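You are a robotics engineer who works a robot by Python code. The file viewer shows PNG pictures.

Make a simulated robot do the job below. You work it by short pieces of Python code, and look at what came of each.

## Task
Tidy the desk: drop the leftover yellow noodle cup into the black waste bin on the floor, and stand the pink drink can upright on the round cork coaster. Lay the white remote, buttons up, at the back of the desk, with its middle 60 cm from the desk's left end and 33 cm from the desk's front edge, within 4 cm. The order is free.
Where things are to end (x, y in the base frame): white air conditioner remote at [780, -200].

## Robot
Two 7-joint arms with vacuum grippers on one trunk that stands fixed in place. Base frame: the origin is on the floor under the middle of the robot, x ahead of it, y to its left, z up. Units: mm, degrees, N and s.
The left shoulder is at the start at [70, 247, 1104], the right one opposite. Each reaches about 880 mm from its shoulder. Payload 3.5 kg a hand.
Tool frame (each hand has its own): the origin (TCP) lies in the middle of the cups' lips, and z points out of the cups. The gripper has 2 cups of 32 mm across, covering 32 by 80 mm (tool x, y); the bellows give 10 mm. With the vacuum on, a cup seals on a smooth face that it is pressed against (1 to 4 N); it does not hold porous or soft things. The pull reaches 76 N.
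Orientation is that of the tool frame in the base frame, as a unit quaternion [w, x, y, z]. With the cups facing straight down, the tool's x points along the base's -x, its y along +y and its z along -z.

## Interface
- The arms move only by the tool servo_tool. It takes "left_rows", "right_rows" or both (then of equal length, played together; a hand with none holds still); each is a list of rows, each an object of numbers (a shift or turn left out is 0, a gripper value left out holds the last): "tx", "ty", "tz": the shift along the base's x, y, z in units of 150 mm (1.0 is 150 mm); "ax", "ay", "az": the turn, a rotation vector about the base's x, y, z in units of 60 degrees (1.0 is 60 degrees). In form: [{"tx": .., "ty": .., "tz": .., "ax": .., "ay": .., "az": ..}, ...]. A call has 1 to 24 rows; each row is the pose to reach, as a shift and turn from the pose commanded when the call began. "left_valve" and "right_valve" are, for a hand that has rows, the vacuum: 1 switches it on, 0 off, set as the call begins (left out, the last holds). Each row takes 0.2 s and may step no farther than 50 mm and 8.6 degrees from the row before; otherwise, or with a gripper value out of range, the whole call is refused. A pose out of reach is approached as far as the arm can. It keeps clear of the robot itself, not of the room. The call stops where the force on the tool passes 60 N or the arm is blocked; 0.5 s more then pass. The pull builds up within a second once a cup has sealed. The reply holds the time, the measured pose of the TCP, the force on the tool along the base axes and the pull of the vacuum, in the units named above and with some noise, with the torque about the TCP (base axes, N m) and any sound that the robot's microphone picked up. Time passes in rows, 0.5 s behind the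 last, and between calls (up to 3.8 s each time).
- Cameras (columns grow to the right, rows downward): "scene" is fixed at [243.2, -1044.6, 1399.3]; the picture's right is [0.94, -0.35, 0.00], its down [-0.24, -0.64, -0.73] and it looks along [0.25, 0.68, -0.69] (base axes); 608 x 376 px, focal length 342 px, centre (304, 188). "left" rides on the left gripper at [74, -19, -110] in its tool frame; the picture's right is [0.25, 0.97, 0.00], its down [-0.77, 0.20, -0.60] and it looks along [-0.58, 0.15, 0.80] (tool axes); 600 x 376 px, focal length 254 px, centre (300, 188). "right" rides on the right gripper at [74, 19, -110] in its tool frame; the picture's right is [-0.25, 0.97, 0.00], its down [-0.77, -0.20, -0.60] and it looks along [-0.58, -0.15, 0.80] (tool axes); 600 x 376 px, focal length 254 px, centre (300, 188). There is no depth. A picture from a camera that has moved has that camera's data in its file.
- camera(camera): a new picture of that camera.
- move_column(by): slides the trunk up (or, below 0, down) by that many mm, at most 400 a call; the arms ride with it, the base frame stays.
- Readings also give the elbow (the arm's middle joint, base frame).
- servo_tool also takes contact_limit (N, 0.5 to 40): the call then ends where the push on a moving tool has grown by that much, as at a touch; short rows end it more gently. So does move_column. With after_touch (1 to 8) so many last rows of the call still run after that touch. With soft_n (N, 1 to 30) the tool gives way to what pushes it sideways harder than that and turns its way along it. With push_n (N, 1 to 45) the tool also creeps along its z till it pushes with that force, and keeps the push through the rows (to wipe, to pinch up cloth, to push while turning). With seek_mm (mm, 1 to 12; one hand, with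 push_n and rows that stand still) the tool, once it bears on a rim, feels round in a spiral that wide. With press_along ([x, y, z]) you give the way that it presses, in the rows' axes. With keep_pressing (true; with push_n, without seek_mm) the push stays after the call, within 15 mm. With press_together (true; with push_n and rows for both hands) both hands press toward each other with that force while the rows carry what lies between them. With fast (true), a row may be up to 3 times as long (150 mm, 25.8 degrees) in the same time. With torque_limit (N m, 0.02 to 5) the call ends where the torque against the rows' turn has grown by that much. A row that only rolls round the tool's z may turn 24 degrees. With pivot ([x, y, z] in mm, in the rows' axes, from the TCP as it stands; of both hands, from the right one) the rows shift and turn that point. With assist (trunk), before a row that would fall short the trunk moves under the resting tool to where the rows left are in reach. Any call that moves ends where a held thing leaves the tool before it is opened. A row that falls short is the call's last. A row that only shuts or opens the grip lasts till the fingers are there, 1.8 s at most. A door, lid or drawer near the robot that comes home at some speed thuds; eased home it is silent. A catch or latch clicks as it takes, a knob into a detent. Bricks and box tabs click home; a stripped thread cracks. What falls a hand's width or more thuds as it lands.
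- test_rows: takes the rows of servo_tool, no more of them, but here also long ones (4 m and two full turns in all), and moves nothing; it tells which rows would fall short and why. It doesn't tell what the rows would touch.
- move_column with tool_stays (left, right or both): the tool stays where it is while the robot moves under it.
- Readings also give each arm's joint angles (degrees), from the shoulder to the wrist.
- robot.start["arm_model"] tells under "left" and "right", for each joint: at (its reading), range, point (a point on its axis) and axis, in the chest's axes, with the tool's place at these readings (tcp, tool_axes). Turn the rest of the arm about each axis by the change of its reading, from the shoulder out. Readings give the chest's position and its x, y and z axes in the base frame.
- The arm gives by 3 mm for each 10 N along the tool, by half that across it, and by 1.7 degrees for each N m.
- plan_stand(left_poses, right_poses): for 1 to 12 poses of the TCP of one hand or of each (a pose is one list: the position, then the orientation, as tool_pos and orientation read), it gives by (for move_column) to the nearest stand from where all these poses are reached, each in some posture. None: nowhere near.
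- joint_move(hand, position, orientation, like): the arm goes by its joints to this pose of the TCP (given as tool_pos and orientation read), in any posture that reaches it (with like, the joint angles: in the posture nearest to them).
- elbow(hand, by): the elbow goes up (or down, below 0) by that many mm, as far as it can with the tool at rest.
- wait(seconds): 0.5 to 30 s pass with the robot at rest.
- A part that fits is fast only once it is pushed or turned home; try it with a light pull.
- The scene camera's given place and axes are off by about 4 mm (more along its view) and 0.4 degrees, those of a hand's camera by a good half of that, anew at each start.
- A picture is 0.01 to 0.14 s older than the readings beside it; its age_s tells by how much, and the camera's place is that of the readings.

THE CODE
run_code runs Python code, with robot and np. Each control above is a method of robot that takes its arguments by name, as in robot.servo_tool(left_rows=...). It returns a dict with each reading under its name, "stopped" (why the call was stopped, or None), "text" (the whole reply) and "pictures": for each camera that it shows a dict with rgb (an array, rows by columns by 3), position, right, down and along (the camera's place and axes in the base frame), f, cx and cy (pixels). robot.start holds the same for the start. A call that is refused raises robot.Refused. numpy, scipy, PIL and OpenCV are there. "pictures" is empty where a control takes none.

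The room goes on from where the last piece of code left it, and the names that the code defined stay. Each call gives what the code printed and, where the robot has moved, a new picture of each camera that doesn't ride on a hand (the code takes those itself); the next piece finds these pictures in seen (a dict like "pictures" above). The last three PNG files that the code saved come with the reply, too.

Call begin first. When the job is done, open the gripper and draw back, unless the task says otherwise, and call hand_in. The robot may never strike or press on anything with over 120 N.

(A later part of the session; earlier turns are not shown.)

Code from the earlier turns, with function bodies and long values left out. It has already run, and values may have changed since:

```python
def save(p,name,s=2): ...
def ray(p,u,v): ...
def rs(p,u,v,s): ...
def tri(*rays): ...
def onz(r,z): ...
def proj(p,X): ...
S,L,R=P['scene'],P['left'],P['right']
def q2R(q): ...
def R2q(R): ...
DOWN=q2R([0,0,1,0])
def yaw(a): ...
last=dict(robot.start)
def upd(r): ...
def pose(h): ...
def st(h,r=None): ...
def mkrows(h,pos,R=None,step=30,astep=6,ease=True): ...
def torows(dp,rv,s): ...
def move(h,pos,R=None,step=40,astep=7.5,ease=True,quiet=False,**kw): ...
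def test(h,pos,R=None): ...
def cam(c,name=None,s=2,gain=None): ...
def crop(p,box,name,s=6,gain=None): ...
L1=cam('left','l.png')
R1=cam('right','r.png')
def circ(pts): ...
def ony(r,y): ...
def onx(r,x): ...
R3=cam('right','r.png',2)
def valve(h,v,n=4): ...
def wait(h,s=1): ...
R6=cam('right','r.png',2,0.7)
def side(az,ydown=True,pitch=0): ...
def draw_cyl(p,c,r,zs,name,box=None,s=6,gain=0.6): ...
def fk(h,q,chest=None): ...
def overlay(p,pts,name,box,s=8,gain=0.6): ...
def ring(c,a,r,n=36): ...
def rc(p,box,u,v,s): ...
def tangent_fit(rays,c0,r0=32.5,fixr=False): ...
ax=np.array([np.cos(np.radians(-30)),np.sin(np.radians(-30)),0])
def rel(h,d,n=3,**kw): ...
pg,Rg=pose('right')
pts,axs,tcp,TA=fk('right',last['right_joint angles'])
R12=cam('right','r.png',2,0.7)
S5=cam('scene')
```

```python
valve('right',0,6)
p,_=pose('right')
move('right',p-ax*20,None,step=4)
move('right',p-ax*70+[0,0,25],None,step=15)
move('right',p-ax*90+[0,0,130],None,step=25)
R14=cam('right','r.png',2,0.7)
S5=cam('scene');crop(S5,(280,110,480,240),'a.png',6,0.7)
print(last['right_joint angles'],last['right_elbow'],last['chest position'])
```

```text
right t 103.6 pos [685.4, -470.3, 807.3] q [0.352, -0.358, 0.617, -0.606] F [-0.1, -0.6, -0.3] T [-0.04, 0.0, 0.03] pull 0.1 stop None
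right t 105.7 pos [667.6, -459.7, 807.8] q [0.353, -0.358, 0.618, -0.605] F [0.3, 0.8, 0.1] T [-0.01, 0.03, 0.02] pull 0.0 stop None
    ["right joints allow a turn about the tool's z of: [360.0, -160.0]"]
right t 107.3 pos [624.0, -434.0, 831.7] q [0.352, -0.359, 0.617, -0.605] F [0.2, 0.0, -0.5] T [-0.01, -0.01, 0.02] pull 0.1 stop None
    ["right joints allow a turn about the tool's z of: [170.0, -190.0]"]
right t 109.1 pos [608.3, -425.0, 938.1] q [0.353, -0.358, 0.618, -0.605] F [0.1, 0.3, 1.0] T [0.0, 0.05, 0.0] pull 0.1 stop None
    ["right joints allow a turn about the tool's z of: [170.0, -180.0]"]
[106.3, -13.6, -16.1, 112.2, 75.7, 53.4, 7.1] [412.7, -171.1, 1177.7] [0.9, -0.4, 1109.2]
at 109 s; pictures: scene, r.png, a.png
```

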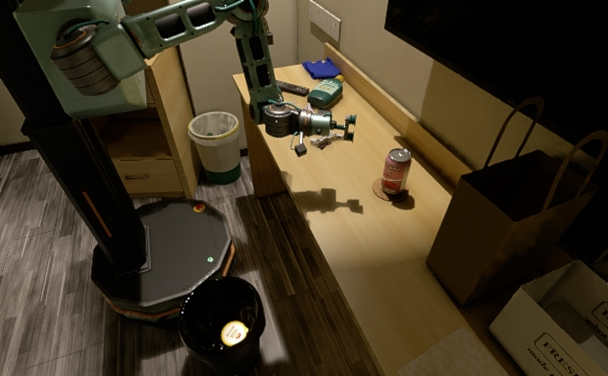

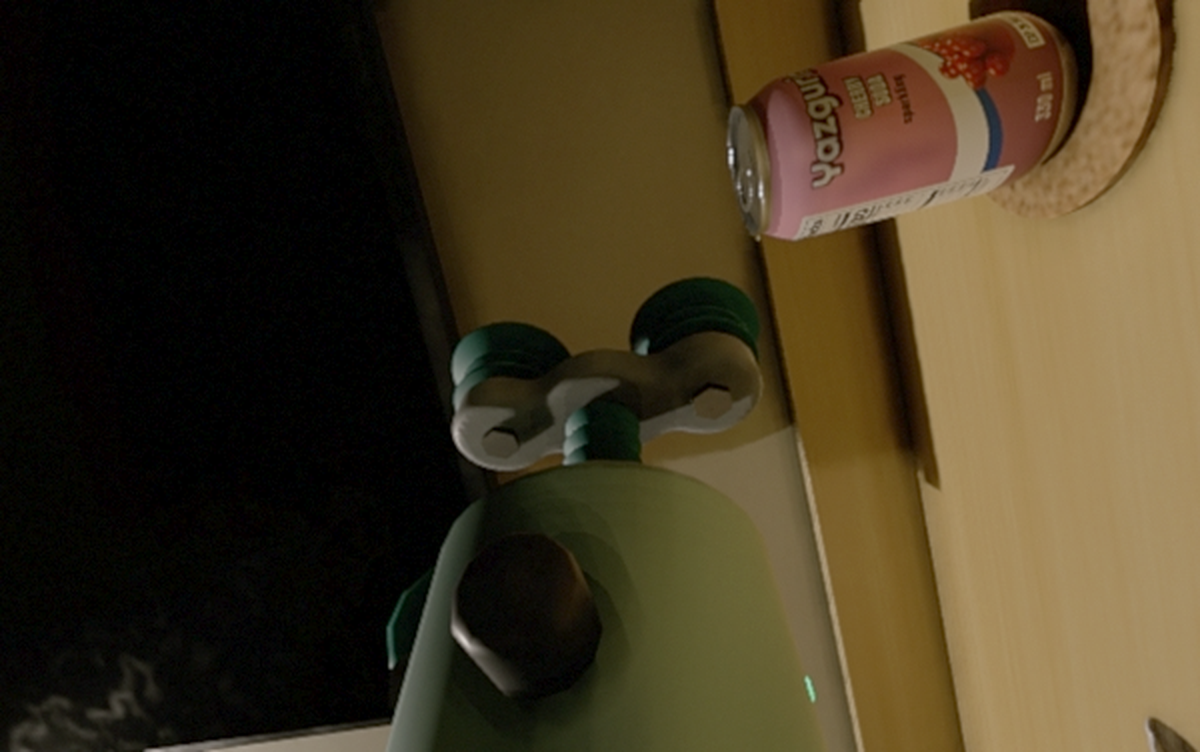

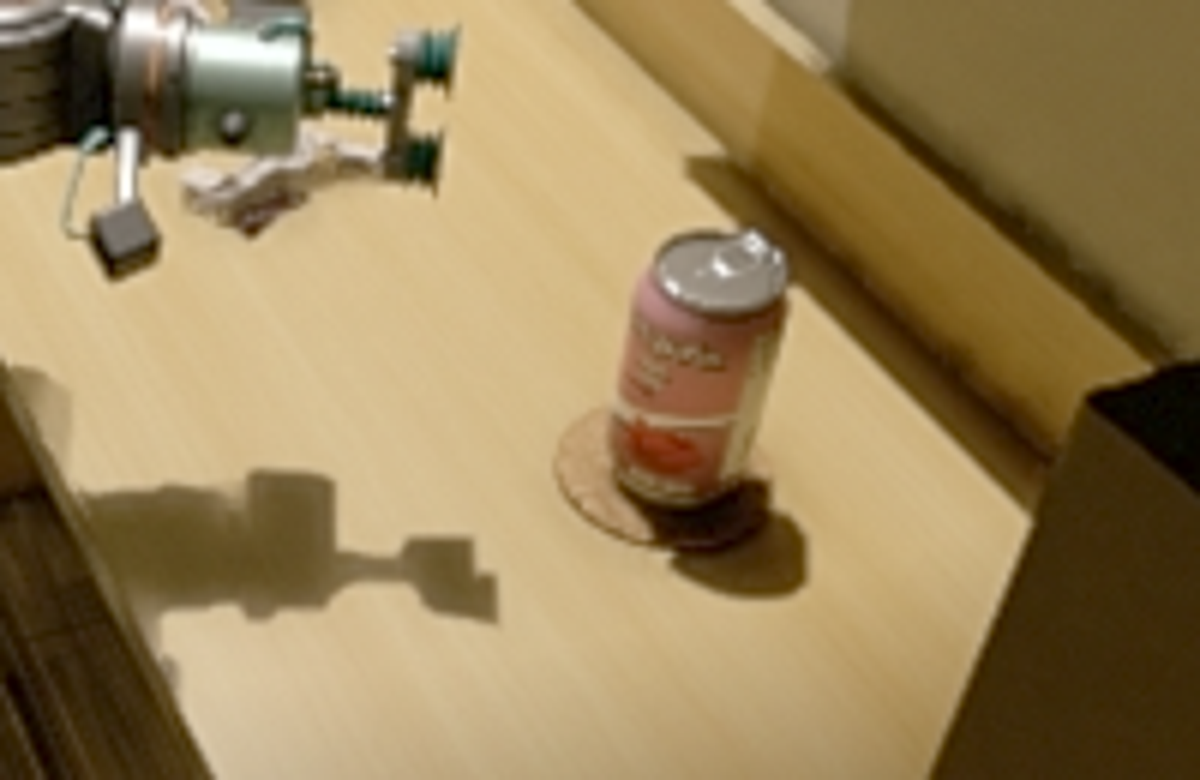

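```python
test('right',[520,-400,960],DOWN)
move('right',[520,-400,960],DOWN,step=30,astep=6)
print(last['right_joint angles'],last['right_elbow'],last['chest position'])
L2=cam('left','l.png',2,0.7)
st('left')
box=(160,0)
for z in (768,772):
  print(z)
  for n,uv in dict(d1=(335,275),d2=(582,424),d3=(496,612),d4=(263,488),endA=(122,270),endB=(1138,850),sideN=(620,372),sideF=(550,686),heat=(646,508),cool=(590,620),A=(765,648),pw=(942,657)).items():
    print('  ',n,onz(rc(L1,box,*uv,6),z))
```

```text
every row is in reach
right t 114.9 pos [518.7, -401.5, 960.9] q [-0.003, 0.001, 1.0, 0.0] F [0.6, -0.8, -0.5] T [0.01, -0.02, 0.0] pull 0.0 stop None
    ["right joints allow a turn about the tool's z of: [220.0, -160.0]"]
[147.2, 22.7, -0.5, 102.6, 24.6, -39.9, -29.4] [276.9, -384.9, 1366.3] [-0.9, -0.1, 1109.4]
left t 114.9 pos [519.3, 129.7, 899.6] q [0.0, 0.0, 1.0, 0.0] F [0.3, -0.6, 0.6] T [0.04, 0.01, 0.05] pull 0.0 stop None
768
   d1 [495.4  51.4 768. ]
   d2 [505.9  87.7 768. ]
   d3 [536.8  78.7 768. ]
   d4 [526.9  42.5 768. ]
   endA [502.2  22.7 768. ]
   endB [550.2 192.1 768. ]
   sideN [497.6  92.  768. ]
   sideF [546.6  88.7 768. ]
   heat [515.3  98.9 768. ]
   cool [534.3  93.3 768. ]
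   A [531.7 121.2 768. ]
   pw [526.  149.1 768. ]
772
   d1 [494.6  52.4 772. ]
   d2 [504.9  88.1 772. ]
   d3 [535.3  79.3 772. ]
   d4 [525.6  43.7 772. ]
   endA [501.3  24.2 772. ]
   endB [548.4 190.8 772. ]
   sideN [496.7  92.3 772. ]
   sideF [545.  89. 772.]
   heat [514.1  99.1 772. ]
   cool [532.8  93.6 772. ]
   A [530.3 121.  772. ]
   pw [524.6 148.5 772. ]
at 115 s; pictures: scene, l.png
```

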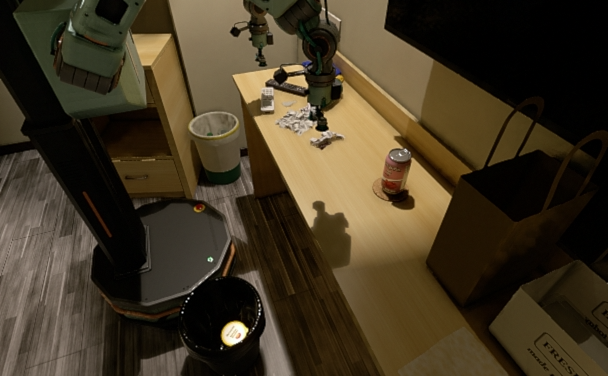

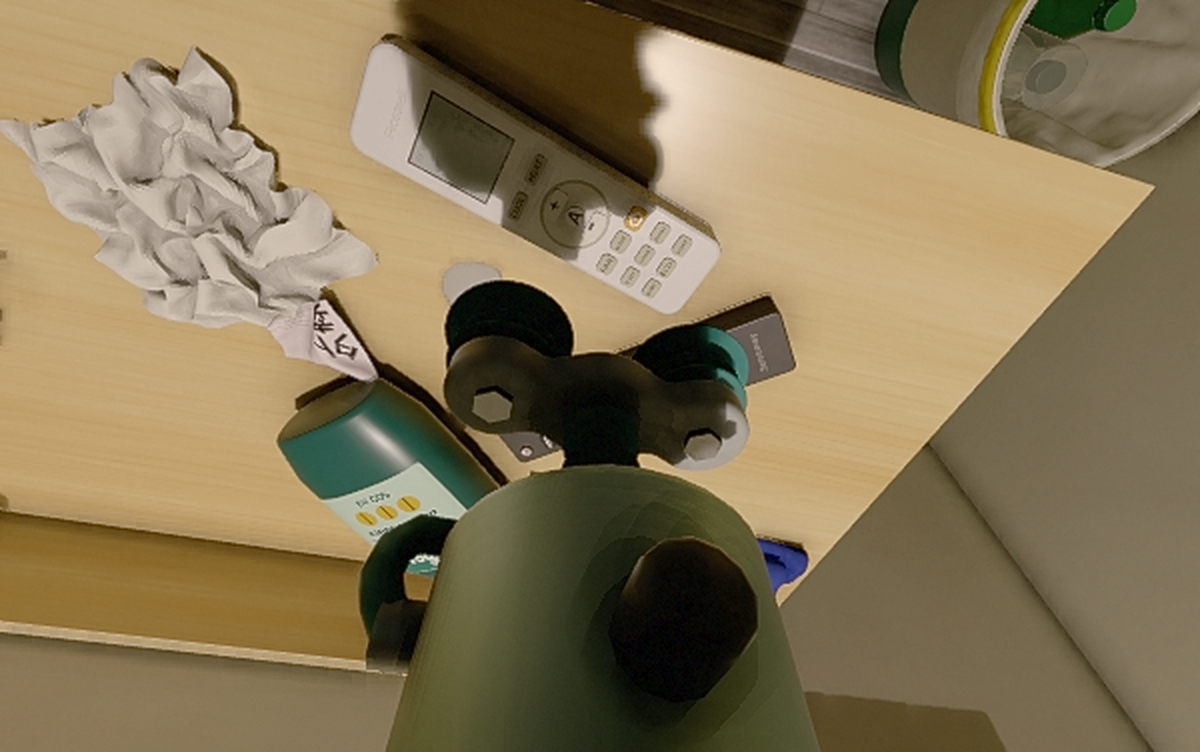

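```python
print('cab',onz(rs(S,575,592,3),0),onz(rs(S,620,500,3),0))
test('left',[470,340,1010],DOWN)
move('left',[470,340,1010],DOWN)
print(last['left_elbow'])
RP=yaw(-15.8)
test('right',[508,46,900],RP)
print(robot.plan_stand(right_poses=[[508.,46.,772.]+R2q(RP),[716.,-200.,772.]+R2q(yaw(-90)),[716.,-200.,820.]+R2q(yaw(-90))])['text'])
move('right',[520,60,900],RP,step=35)
print(last['right_joint angles'],last['right_elbow'],last['chest position'])
R15=cam('right','r.png',2,0.7)
```

```text
cab [121.8 497.2   0. ] [246.4 746.5   0. ]
every row is in reach
left t 117.3 pos [469.5, 341.2, 1008.9] q [0.0, 0.0, 1.0, 0.0] F [-0.2, 0.4, 0.0] T [0.04, -0.02, -0.01] pull 0.1 stop None
    ["left joints allow a turn about the tool's z of: [150.0, -200.0]"]
[234.8, 456.6, 1347.8]
every row is in reach
by: -100.0
right t 121.6 pos [520.7, 60.9, 898.9] q [-0.001, 0.136, 0.991, -0.002] F [0.1, -0.8, -0.3] T [0.01, 0.03, 0.0] pull 0.0 stop None
    ["right joints allow a turn about the tool's z of: [160.0, -20.0]"]
[127.7, -16.5, 40.6, 84.7, 30.5, -40.6, 32.7] [349.5, -125.1, 1292.7] [0.9, 0.3, 1109.9]
at 122 s; pictures: scene, r.png
```

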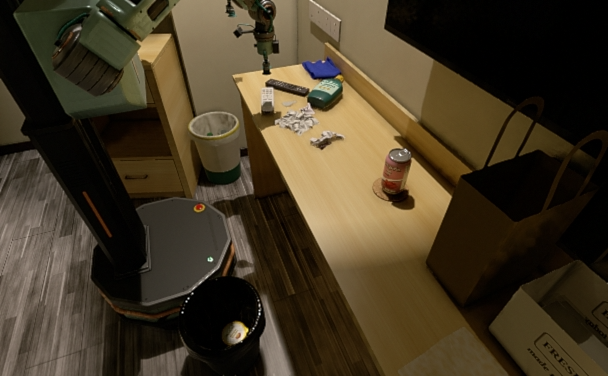

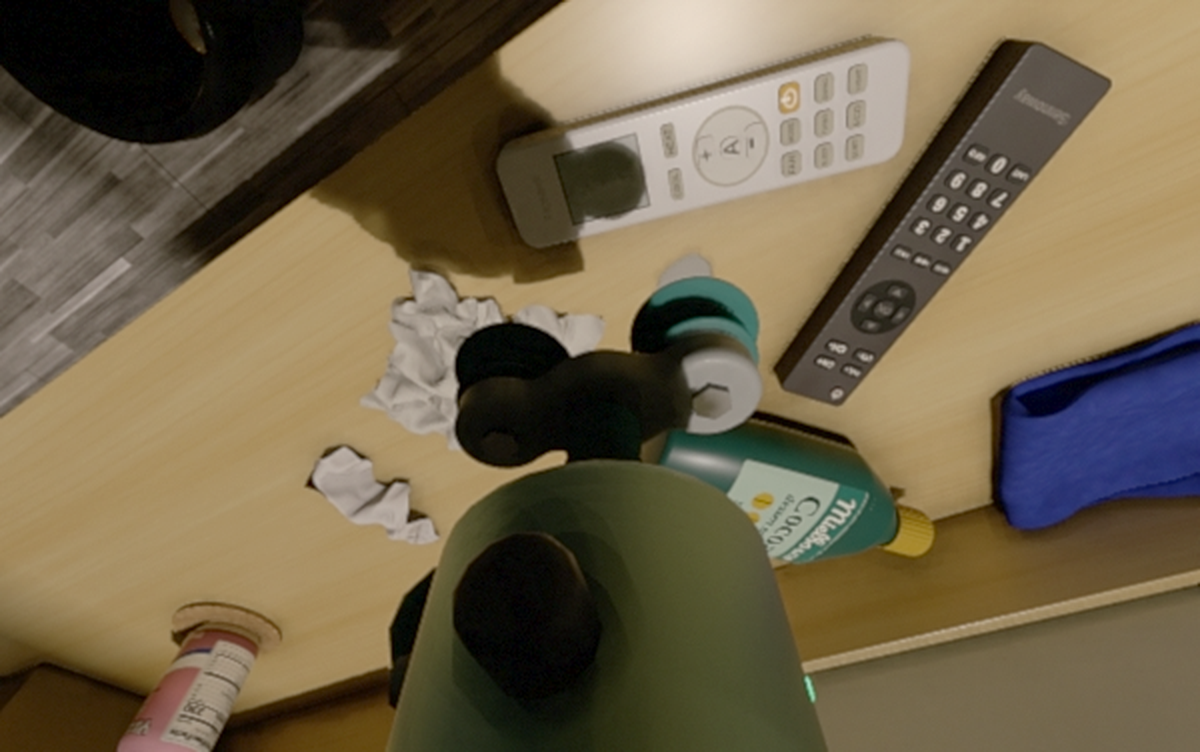

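```python
crop(R15,(235,10,465,135),'a.png',6,0.7)
print('A',tri(rs(R15,730,147,2),rc(L1,box,765,648,6)),'pw',tri(rs(R15,790,96,2),rc(L1,box,942,657,6)))
D=[]
for z in (772,):
  for n,uv in dict(d1=(555,156),d2=(637,134),d3=(649,205),d4=(574,225),endA=(508,203),endB=(908,98),heat=(668,139),cool=(676,184),A=(730,147)).items():
    x=onz(rs(R15,*uv,2),z);print('  ',n,x)
    if n[0]=='d':D.append(x)
print(np.mean(D,0))
print('paper',onz(rs(R15,412,270,2),760),onz(rs(R15,500,305,2),760),onz(rs(R15,460,295,2),760))
```

```text
A (array([523.4, 120. , 790.1]), [0.5, 0.5]) pw (array([513.9, 143.4, 803.1]), [0.3, 0.3])
   d1 [493.6  53.8 772. ]
   d2 [503.8  88.9 772. ]
   d3 [533.4  79.5 772. ]
   d4 [524.   44.5 772. ]
   endA [499.8  23.7 772. ]
   endB [547.8 191.1 772. ]
   heat [512.3  99.4 772. ]
   cool [531.1  94.4 772. ]
   A [528.7 121.2 772. ]
[513.7    66.675 772.   ]
paper [505.  -45.1 760. ] [545.2 -17.7 760. ] [529.3 -32.8 760. ]
at 122 s; pictures: a.png
```

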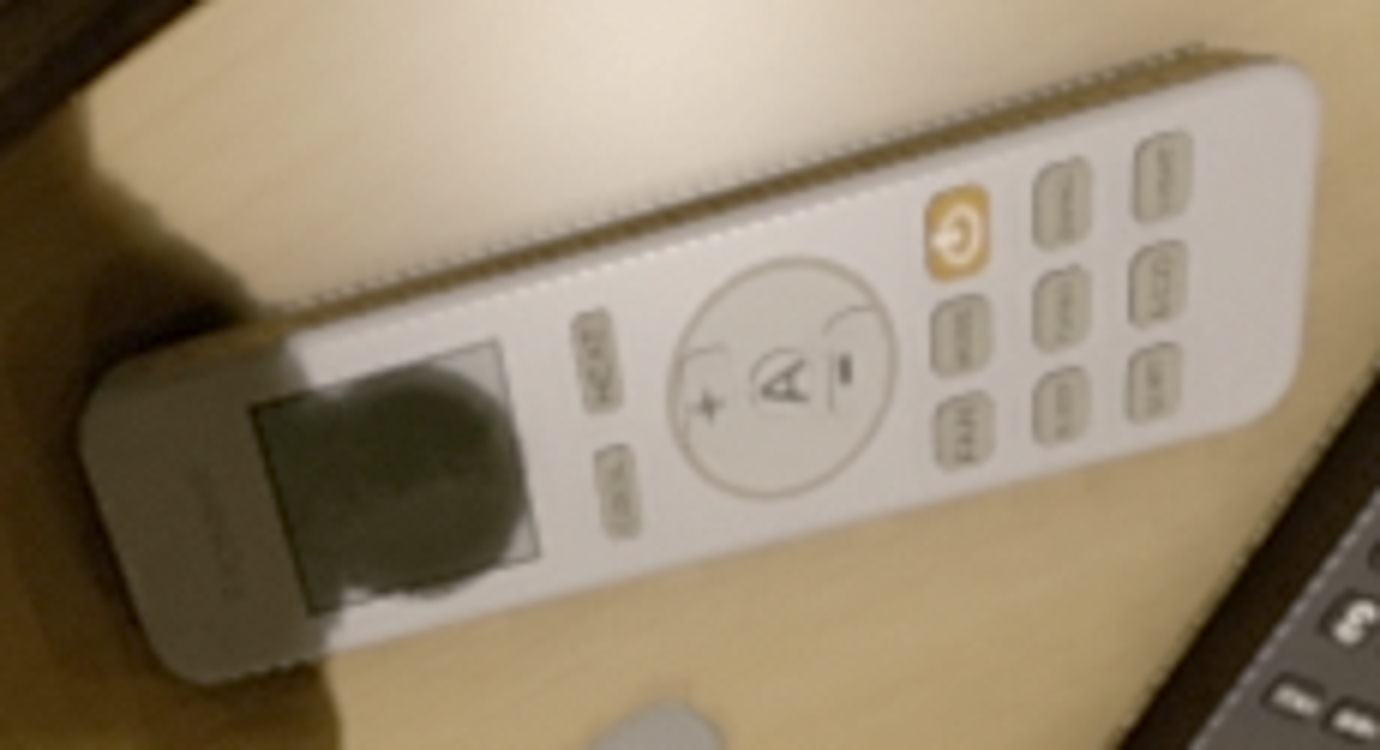

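```python
u=np.array([0.274,0.962,0])
G=np.array([514.3,67.5,0])-24*u
move('right',G+[0,0,800],RP,step=20)
R16=cam('right','r.png',2,0.7)
print('A',tri(rs(R15,730,147,2),ray(R16,*proj(R16,[528.7,121.2,772]))), proj(R16,[528.7,121.2,772])*2, proj(R16,[493.6,53.8,772])*2,proj(R16,[503.8,88.9,772])*2)
```

```text
right t 123.6 pos [508.4, 43.2, 798.6] q [0.0, 0.14, 0.99, 0.002] F [0.6, 0.2, -0.1] T [-0.03, 0.02, 0.0] pull 0.0 stop None
    ["right joints allow a turn about the tool's z of: [160.0, -30.0]"]
A (array([528.7, 121.2, 772. ]), [0.0, 0.0]) [879.37655407 236.69088981] [607.04552923 251.93508678] [737.07010497 219.77607398]
at 124 s; pictures: scene, r.png
```

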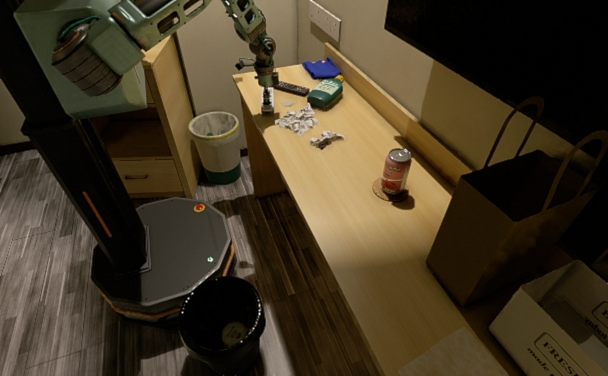

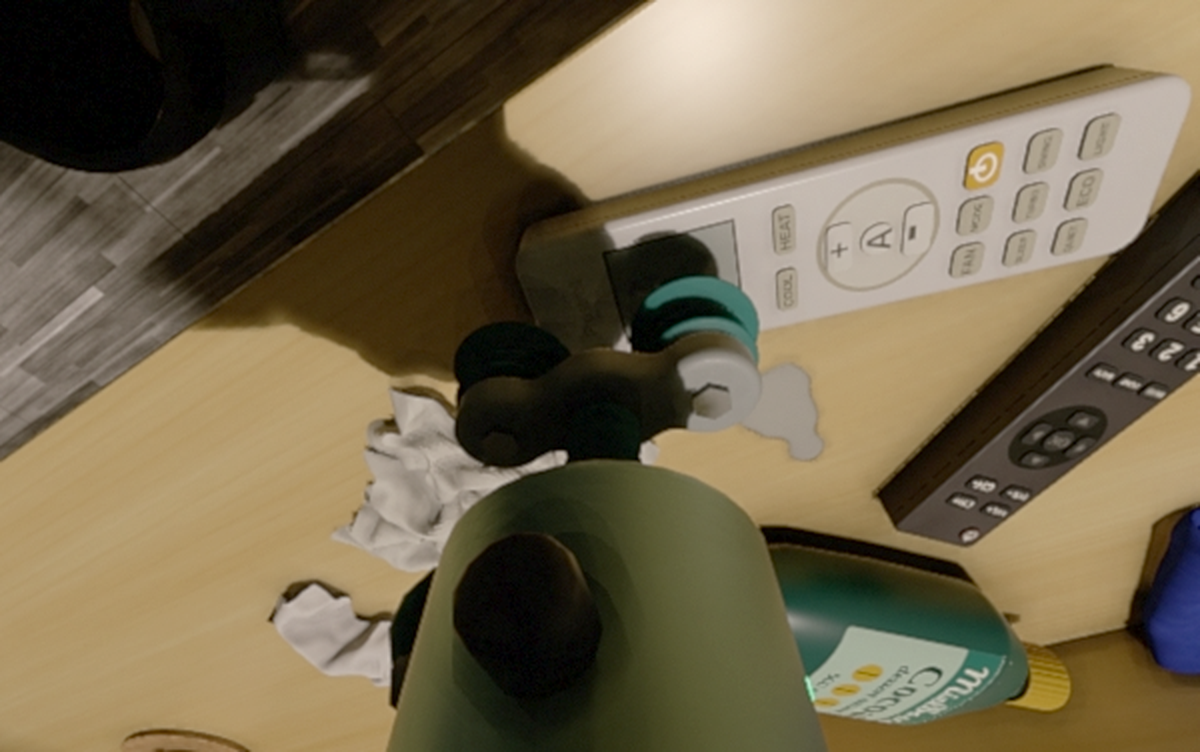

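```python
move('right',G+[0,0,782],RP,step=6)
move('right',G+[0,0,762],RP,step=1.5,ease=False,contact_limit=3.5)
valve('right',1,6)
R17=cam('right','r.png',2,0.7)
```

```text
right t 125.0 pos [507.5, 45.0, 783.6] q [0.004, 0.136, 0.991, 0.002] F [0.5, 1.0, 0.3] T [0.0, 0.0, 0.01] pull 0.0 stop None
    ["right joints allow a turn about the tool's z of: [170.0, -50.0]"]
right t 128.6 pos [506.4, 44.4, 764.6] q [-0.002, 0.136, 0.991, -0.003] F [-0.4, -0.7, 3.5] T [-0.03, -0.03, 0.0] pull 0.0 stop stopped in row 15 (right hand): the force on the tool changed by as much as was asked; the commanded pose now lies on the row's line, as far along as the tool got
    ["right joints allow a turn about the tool's z of: [170.0, -40.0]", "stopped in row 15 (right hand): the force on the tool changed by as much as was asked; the commanded pose now lies on the row's line, as far along as the tool got"]
right t 130.2 pos [506.4, 44.5, 764.3] q [0.0, 0.137, 0.991, 0.001] F [0.6, 0.3, 2.0] T [0.23, -0.06, 0.01] pull 37.9 stop None
at 130 s; pictures: scene, r.png
```

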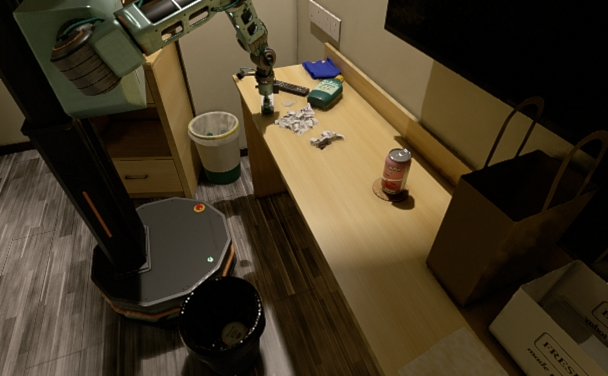

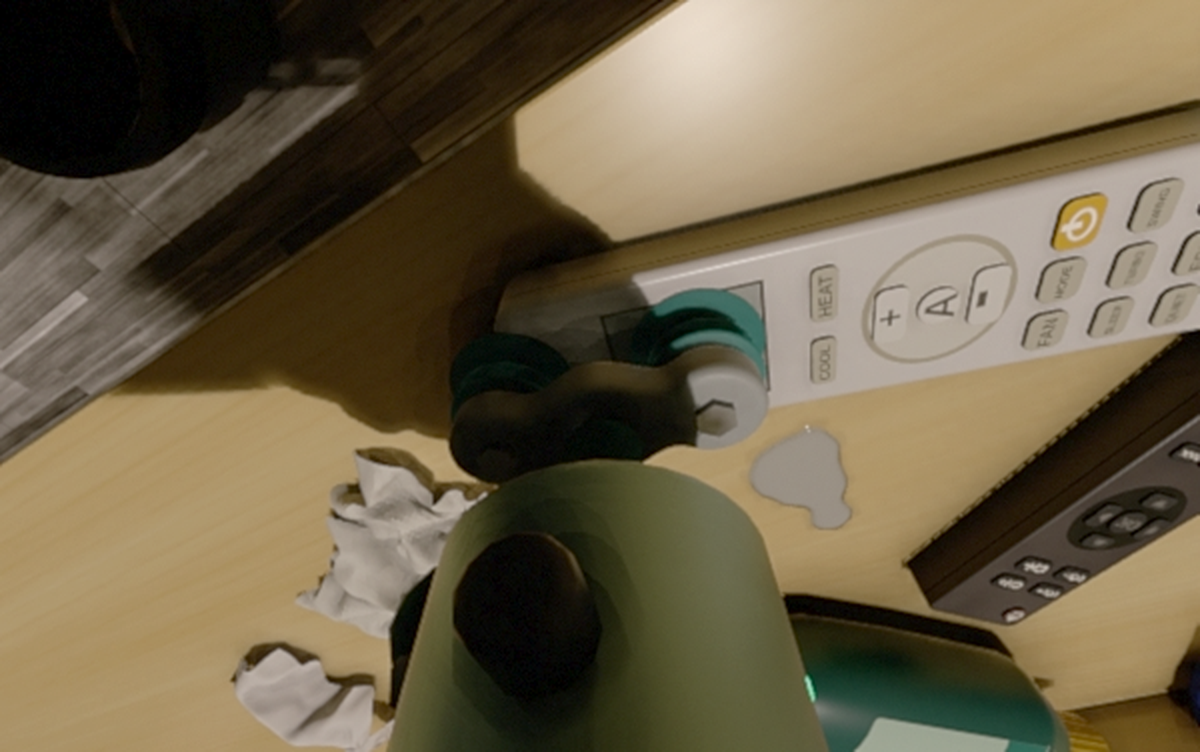

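```python
pg,Rg=pose('right')
move('right',pg+[0,0,25],RP,step=4)
R18=cam('right','a.png',2,0.7)
move('right',pg+[0,0,90],RP,step=12)
wait('right',0.8)
R19=cam('right','r.png',2,0.7)
S6=cam('scene');crop(S6,(220,30,360,160),'b.png',7,0.7)
```

```text
right t 132.4 pos [507.7, 44.7, 789.9] q [-0.002, 0.136, 0.991, -0.003] F [0.4, -0.2, -0.1] T [0.25, -0.1, 0.0] pull 37.5 stop None
    ["right joints allow a turn about the tool's z of: [160.0, -40.0]"]
right t 134.7 pos [507.0, 44.7, 854.3] q [-0.002, 0.139, 0.99, -0.003] F [0.4, -0.5, -1.5] T [0.31, -0.07, -0.04] pull 38.1 stop None
    ["right joints allow a turn about the tool's z of: [160.0, -50.0]"]
right t 135.5 pos [507.1, 44.9, 854.6] q [-0.001, 0.139, 0.99, -0.003] F [-0.2, -0.1, -0.3] T [0.25, -0.07, -0.01] pull 37.5 stop None
at 135 s; pictures: scene, a.png, r.png, b.png
```

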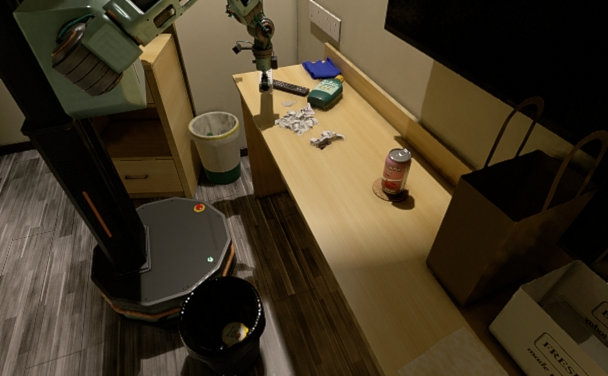

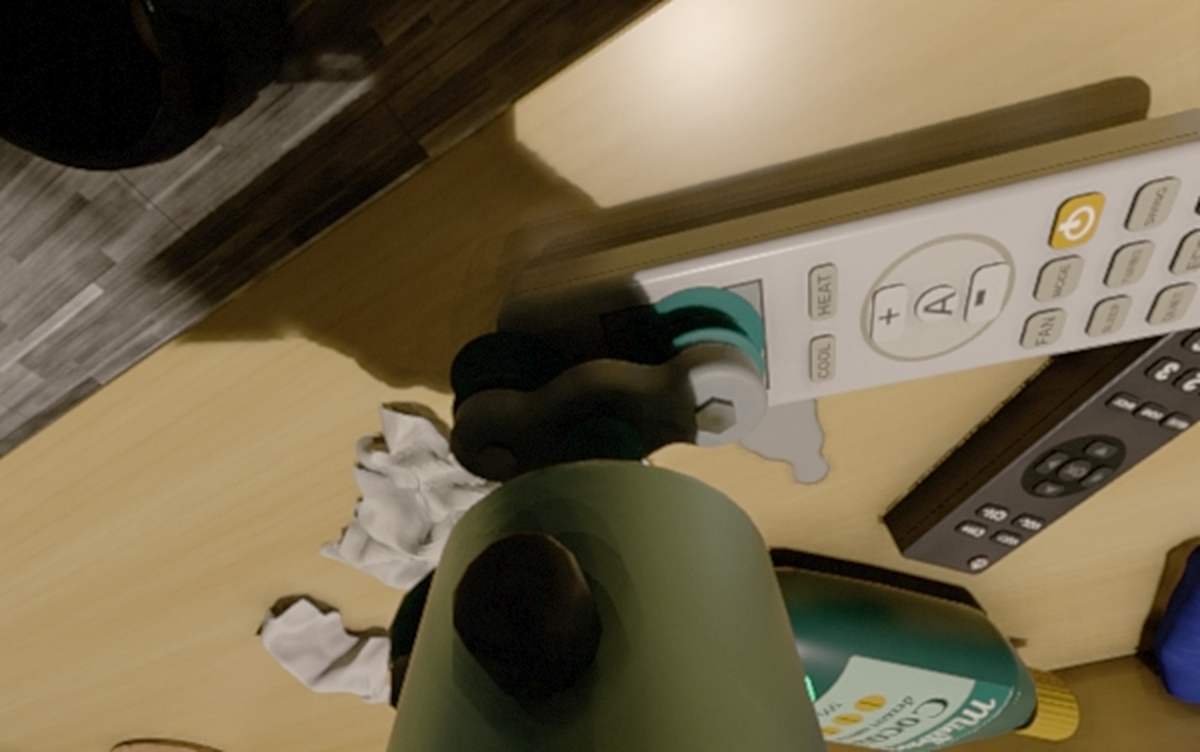

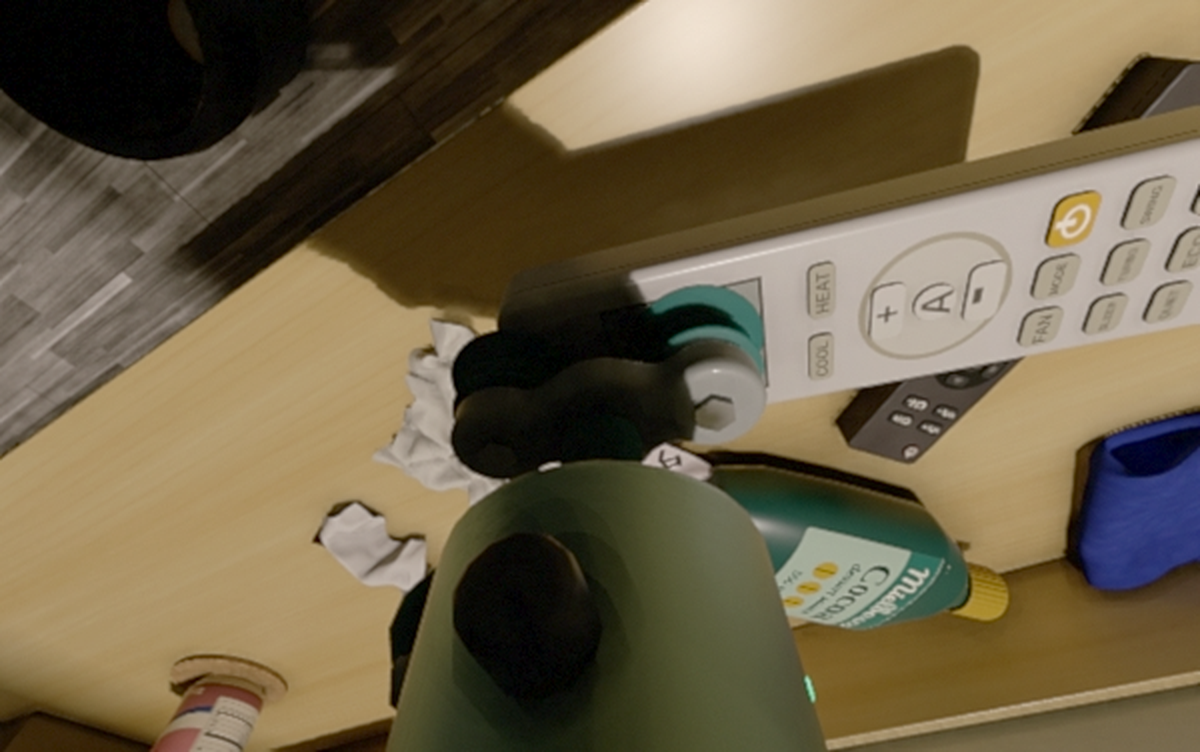

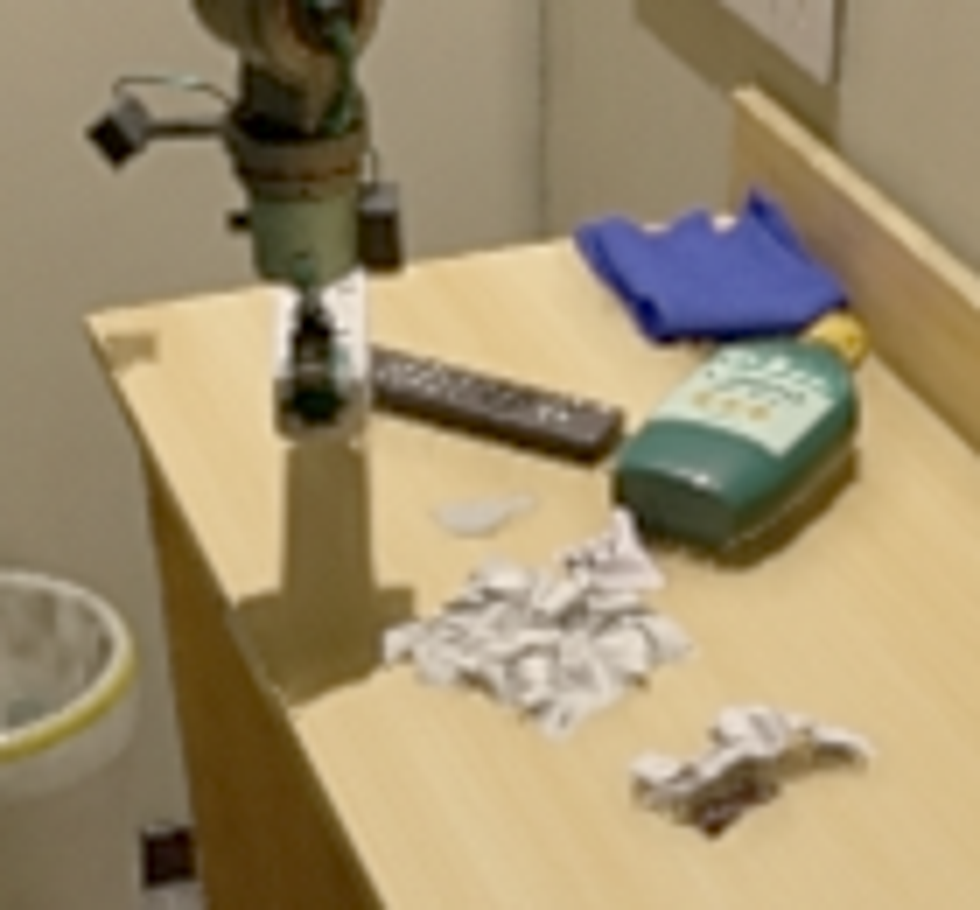

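```python
RD=yaw(-90)
test('right',[600,-200,855],RD)
move('right',[600,-200,855],RD,step=18,astep=4.5)
print(last['right_joint angles'],last['right_elbow'],last['chest position'])
test('right',[714.5,-200,820],RD)
test('right',[714.5,-200,762],RD)
R20=cam('right','r.png',2,0.7)
```

```text
every row is in reach
right t 140.7 pos [598.5, -200.0, 853.2] q [0.001, 0.708, 0.706, 0.0] F [-0.1, 0.6, -0.4] T [-0.04, -0.28, -0.01] pull 38.2 stop None
    ["right joints allow a turn about the tool's z of: [120.0, -280.0]"]
[118.1, 14.8, 36.2, 86.3, 45.4, -29.5, 70.6] [391.4, -320.9, 1252.9] [1.4, -0.7, 1109.1]
every row is in reach
every row is in reach
at 141 s; pictures: scene, r.png
```

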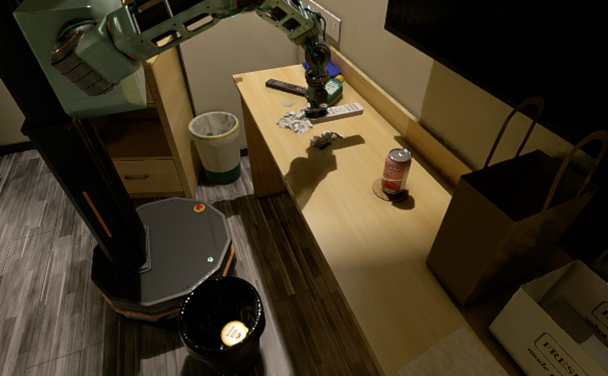

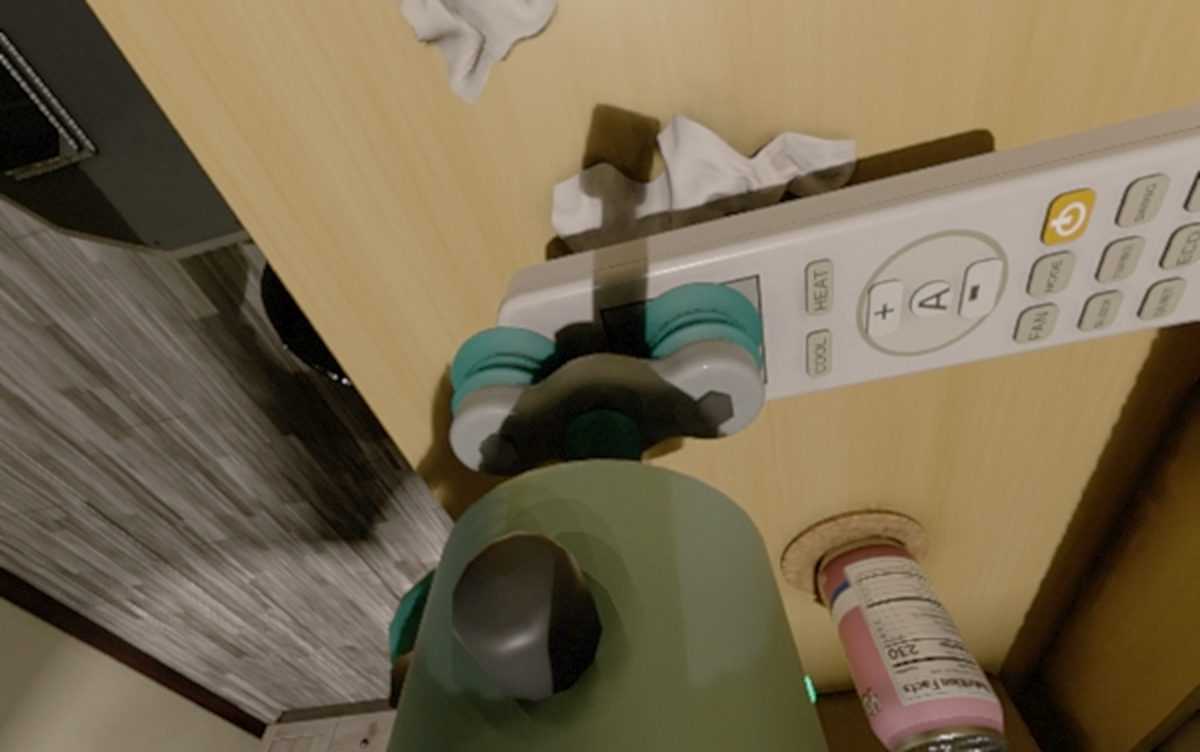

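```python
print('tissue',onz(rs(R20,856,142,2),755),onz(rs(R20,850,182,2),755),onz(rs(R1,790,283,2),755))
print('back',onz(rs(R20,1200,385,2),750),onz(rs(R20,1020,680,2),750), onz(rs(R6,985,432,2),750),onz(rs(R6,1190,398,2),750),onz(rs(R3,772,548,2),750))
r=upd(robot.move_column(by=-80,tool_stays='both')); st('right'); st('left')
move('right',[690,-200,835],RD,step=15)
print(last['right_joint angles'],last['right_elbow'],last['chest position'])
R21=cam('right','r.png',2,0.7)
S6=cam('scene');crop(S6,(280,60,440,190),'b.png',7,0.7)
```

```text
tissue [ 701.1 -196.   755. ] [ 699.4 -210.9  755. ] [ 698.  -211.4  755. ]
back [ 886.2 -371.8  750. ] [ 875.6 -745.8  750. ] [ 885.  -264.4  750. ] [ 886.3 -101.   750. ] [ 884.9 -254.6  750. ]
right t 142.6 pos [597.4, -199.9, 855.3] q [0.002, 0.708, 0.706, 0.001] F [0.6, 0.0, -1.4] T [0.02, -0.27, 0.02] pull 38.2 stop None
left t 142.6 pos [469.7, 341.6, 1008.7] q [0.0, 0.0, 1.0, 0.0] F [0.0, 0.2, 0.2] T [0.0, 0.01, 0.01] pull 0.1 stop None
right t 145.1 pos [689.8, -200.2, 835.1] q [0.001, 0.708, 0.706, 0.0] F [-0.2, -0.4, -0.9] T [0.02, -0.27, 0.01] pull 37.6 stop None
    ["right joints allow a turn about the tool's z of: [140.0, -330.0]"]
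[114.4, 3.0, 28.1, 55.3, 47.0, -52.0, 59.6] [409.5, -251.6, 1152.9] [-0.3, 1.4, 1031.1]
at 145 s; pictures: scene, r.png, b.png
```

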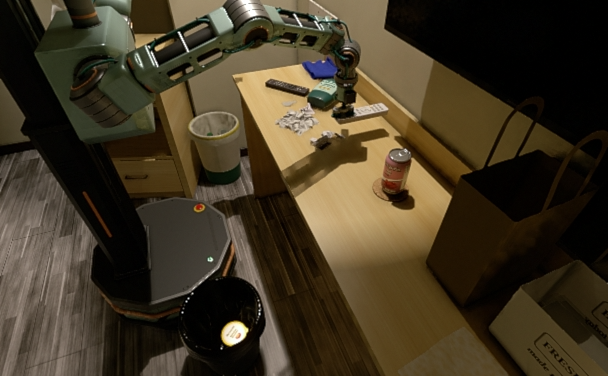

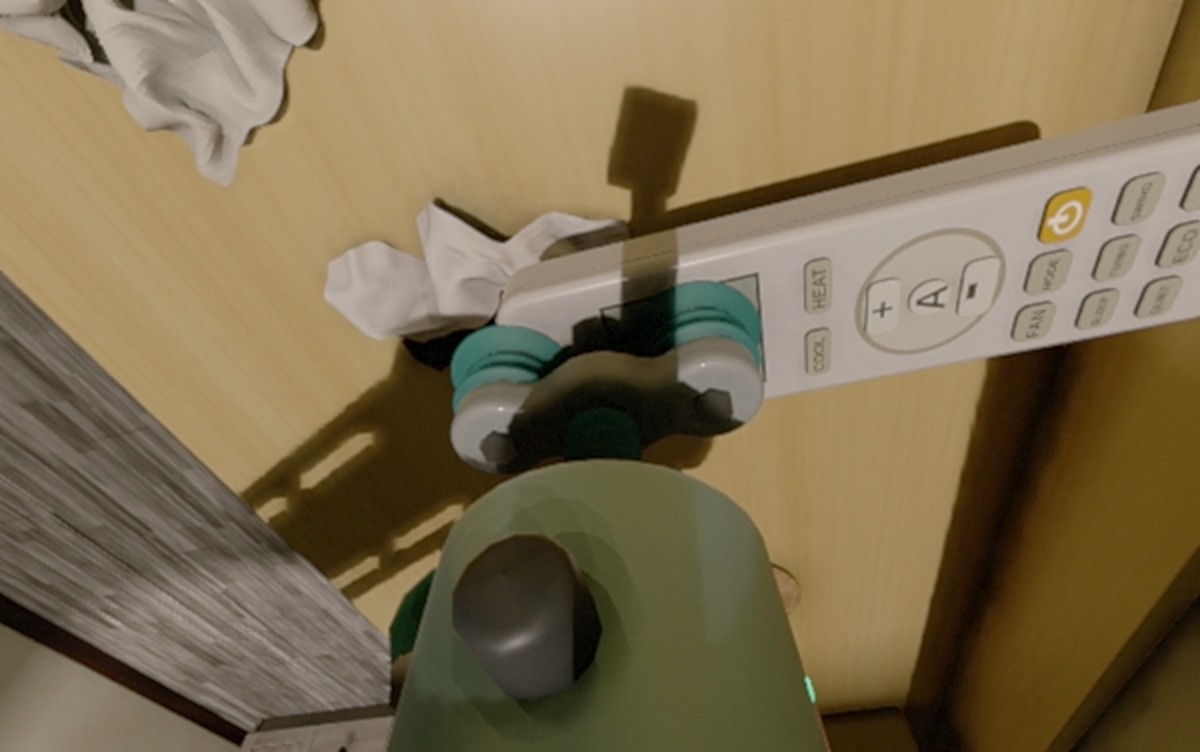

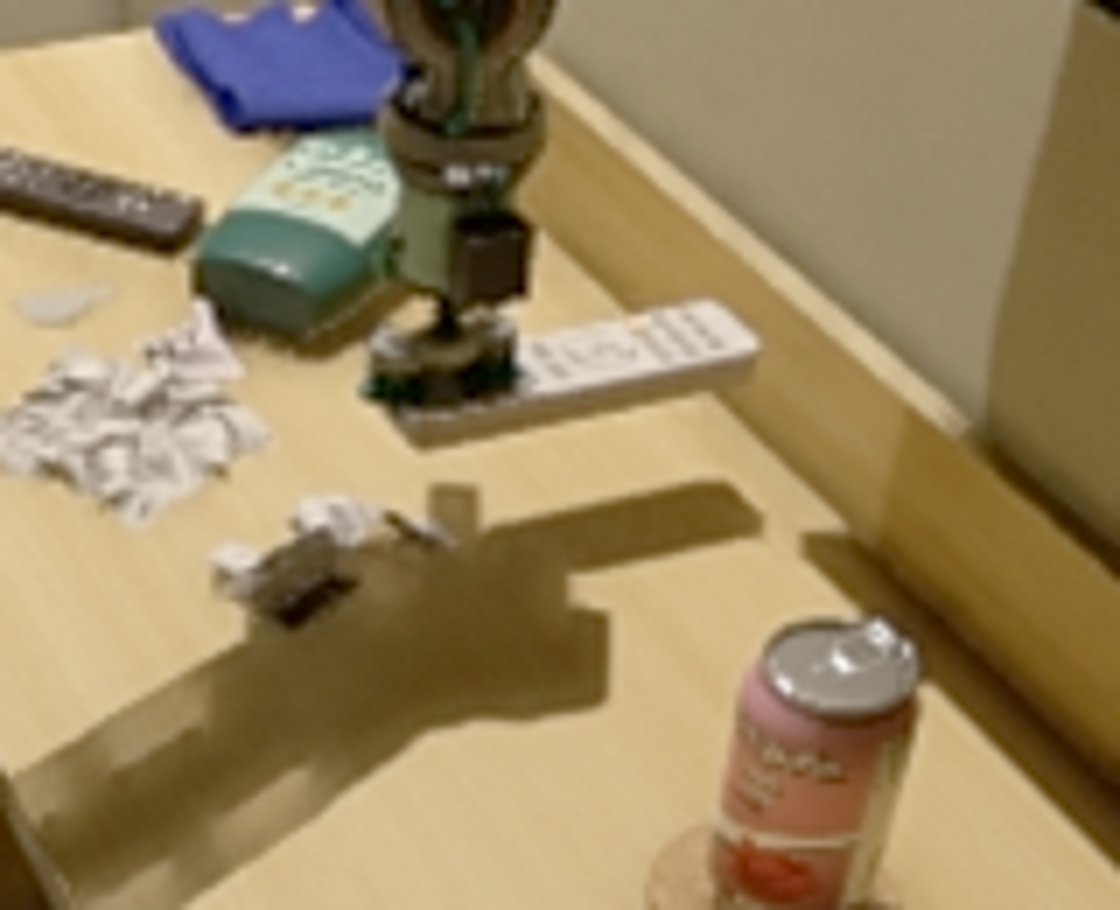

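```python
azr=40
RD=yaw(-90+azr); dv=np.array([np.cos(np.radians(azr)),np.sin(np.radians(azr)),0])
T=np.array([780,-200,0])-65.5*dv
print(T)
test('right',T+[0,0,810],RD); test('right',T+[0,0,760],RD)
move('right',T+[0,0,812],RD,step=12,astep=4.5)
print(last['right_joint angles'],last['right_elbow'],last['chest position'])
R22=cam('right','r.png',2,0.7)
S6=cam('scene');crop(S6,(280,60,440,190),'b.png',7,0.7)
```

```text
[ 729.82408898 -242.10258843    0.        ]
every row is in reach
every row is in reach
right t 148.5 pos [731.4, -242.4, 810.1] q [0.0, 0.422, 0.907, 0.001] F [0.0, 0.1, -1.2] T [0.21, -0.22, -0.01] pull 37.5 stop None
    ["right joints allow a turn about the tool's z of: [170.0, -270.0]"]
[107.3, 0.7, 11.4, 41.4, 25.7, -63.9, 29.2] [421.0, -245.4, 1108.4] [-0.3, 1.5, 1031.2]
at 148 s; pictures: scene, r.png, b.png
```

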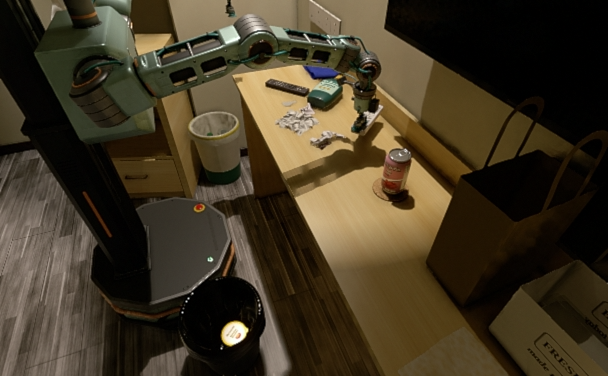

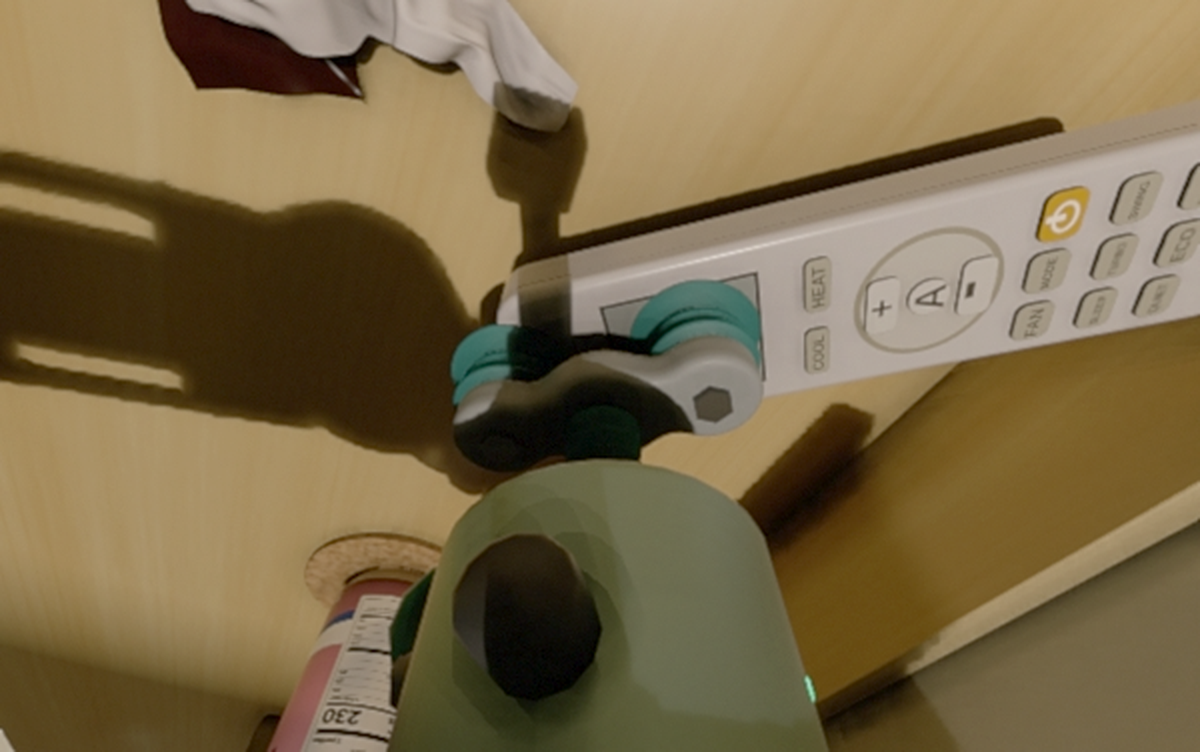

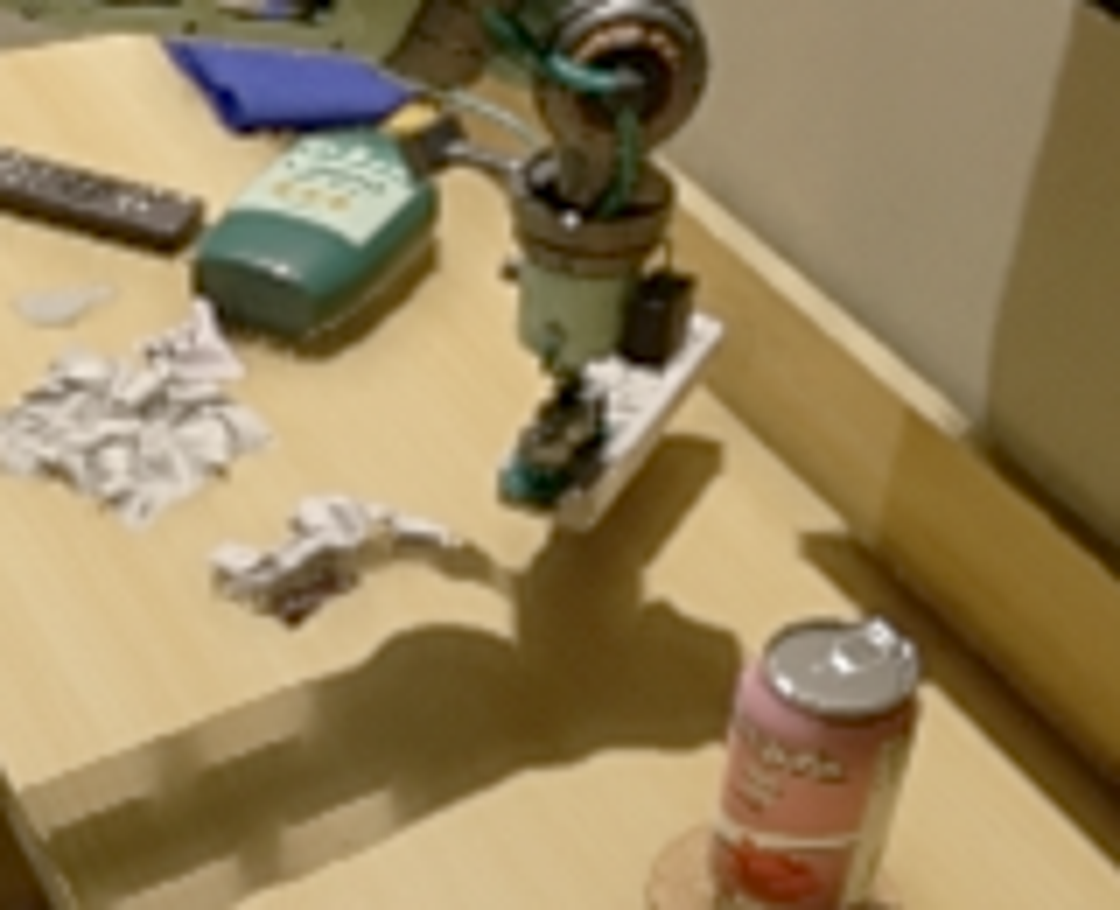

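```python
print('tissue',onz(rs(R22,560,131,2),753),onz(rs(R22,577,88,2),753))
move('right',T+[0,0,783],RD,step=6)
move('right',T+[0,0,760],RD,step=1.5,ease=False,contact_limit=3)
wait('right',0.6)
R23=cam('right','r.png',2,0.7)
S6=cam('scene');crop(S6,(280,60,440,190),'b.png',7,0.7)
```

```text
tissue [ 701.6 -208.1  753. ] [ 701.6 -195.5  753. ]
right t 150.4 pos [729.4, -243.1, 783.9] q [0.0, 0.422, 0.907, 0.001] F [0.0, 0.8, -0.3] T [0.19, -0.21, -0.01] pull 37.5 stop None
    ["right joints allow a turn about the tool's z of: [170.0, -270.0]"]
right t 153.3 pos [730.2, -242.1, 770.0] q [0.0, 0.422, 0.907, 0.001] F [0.2, -0.5, 0.4] T [0.19, -0.22, 0.0] pull 37.8 stop stopped in row 12 (right hand): the force on the tool changed by as much as was asked; the commanded pose now lies on the row's line, as far along as the tool got
    ["right joints allow a turn about the tool's z of: [170.0, -270.0]", "stopped in row 12 (right hand): the force on the tool changed by as much as was asked; the commanded pose now lies on the row's line, as far along as the tool got"]
right t 153.9 pos [730.1, -240.7, 768.8] q [0.0, 0.422, 0.907, 0.001] F [-0.4, -0.9, 1.2] T [0.19, -0.23, 0.01] pull 37.7 stop None
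at 154 s; pictures: scene, r.png, b.png
```

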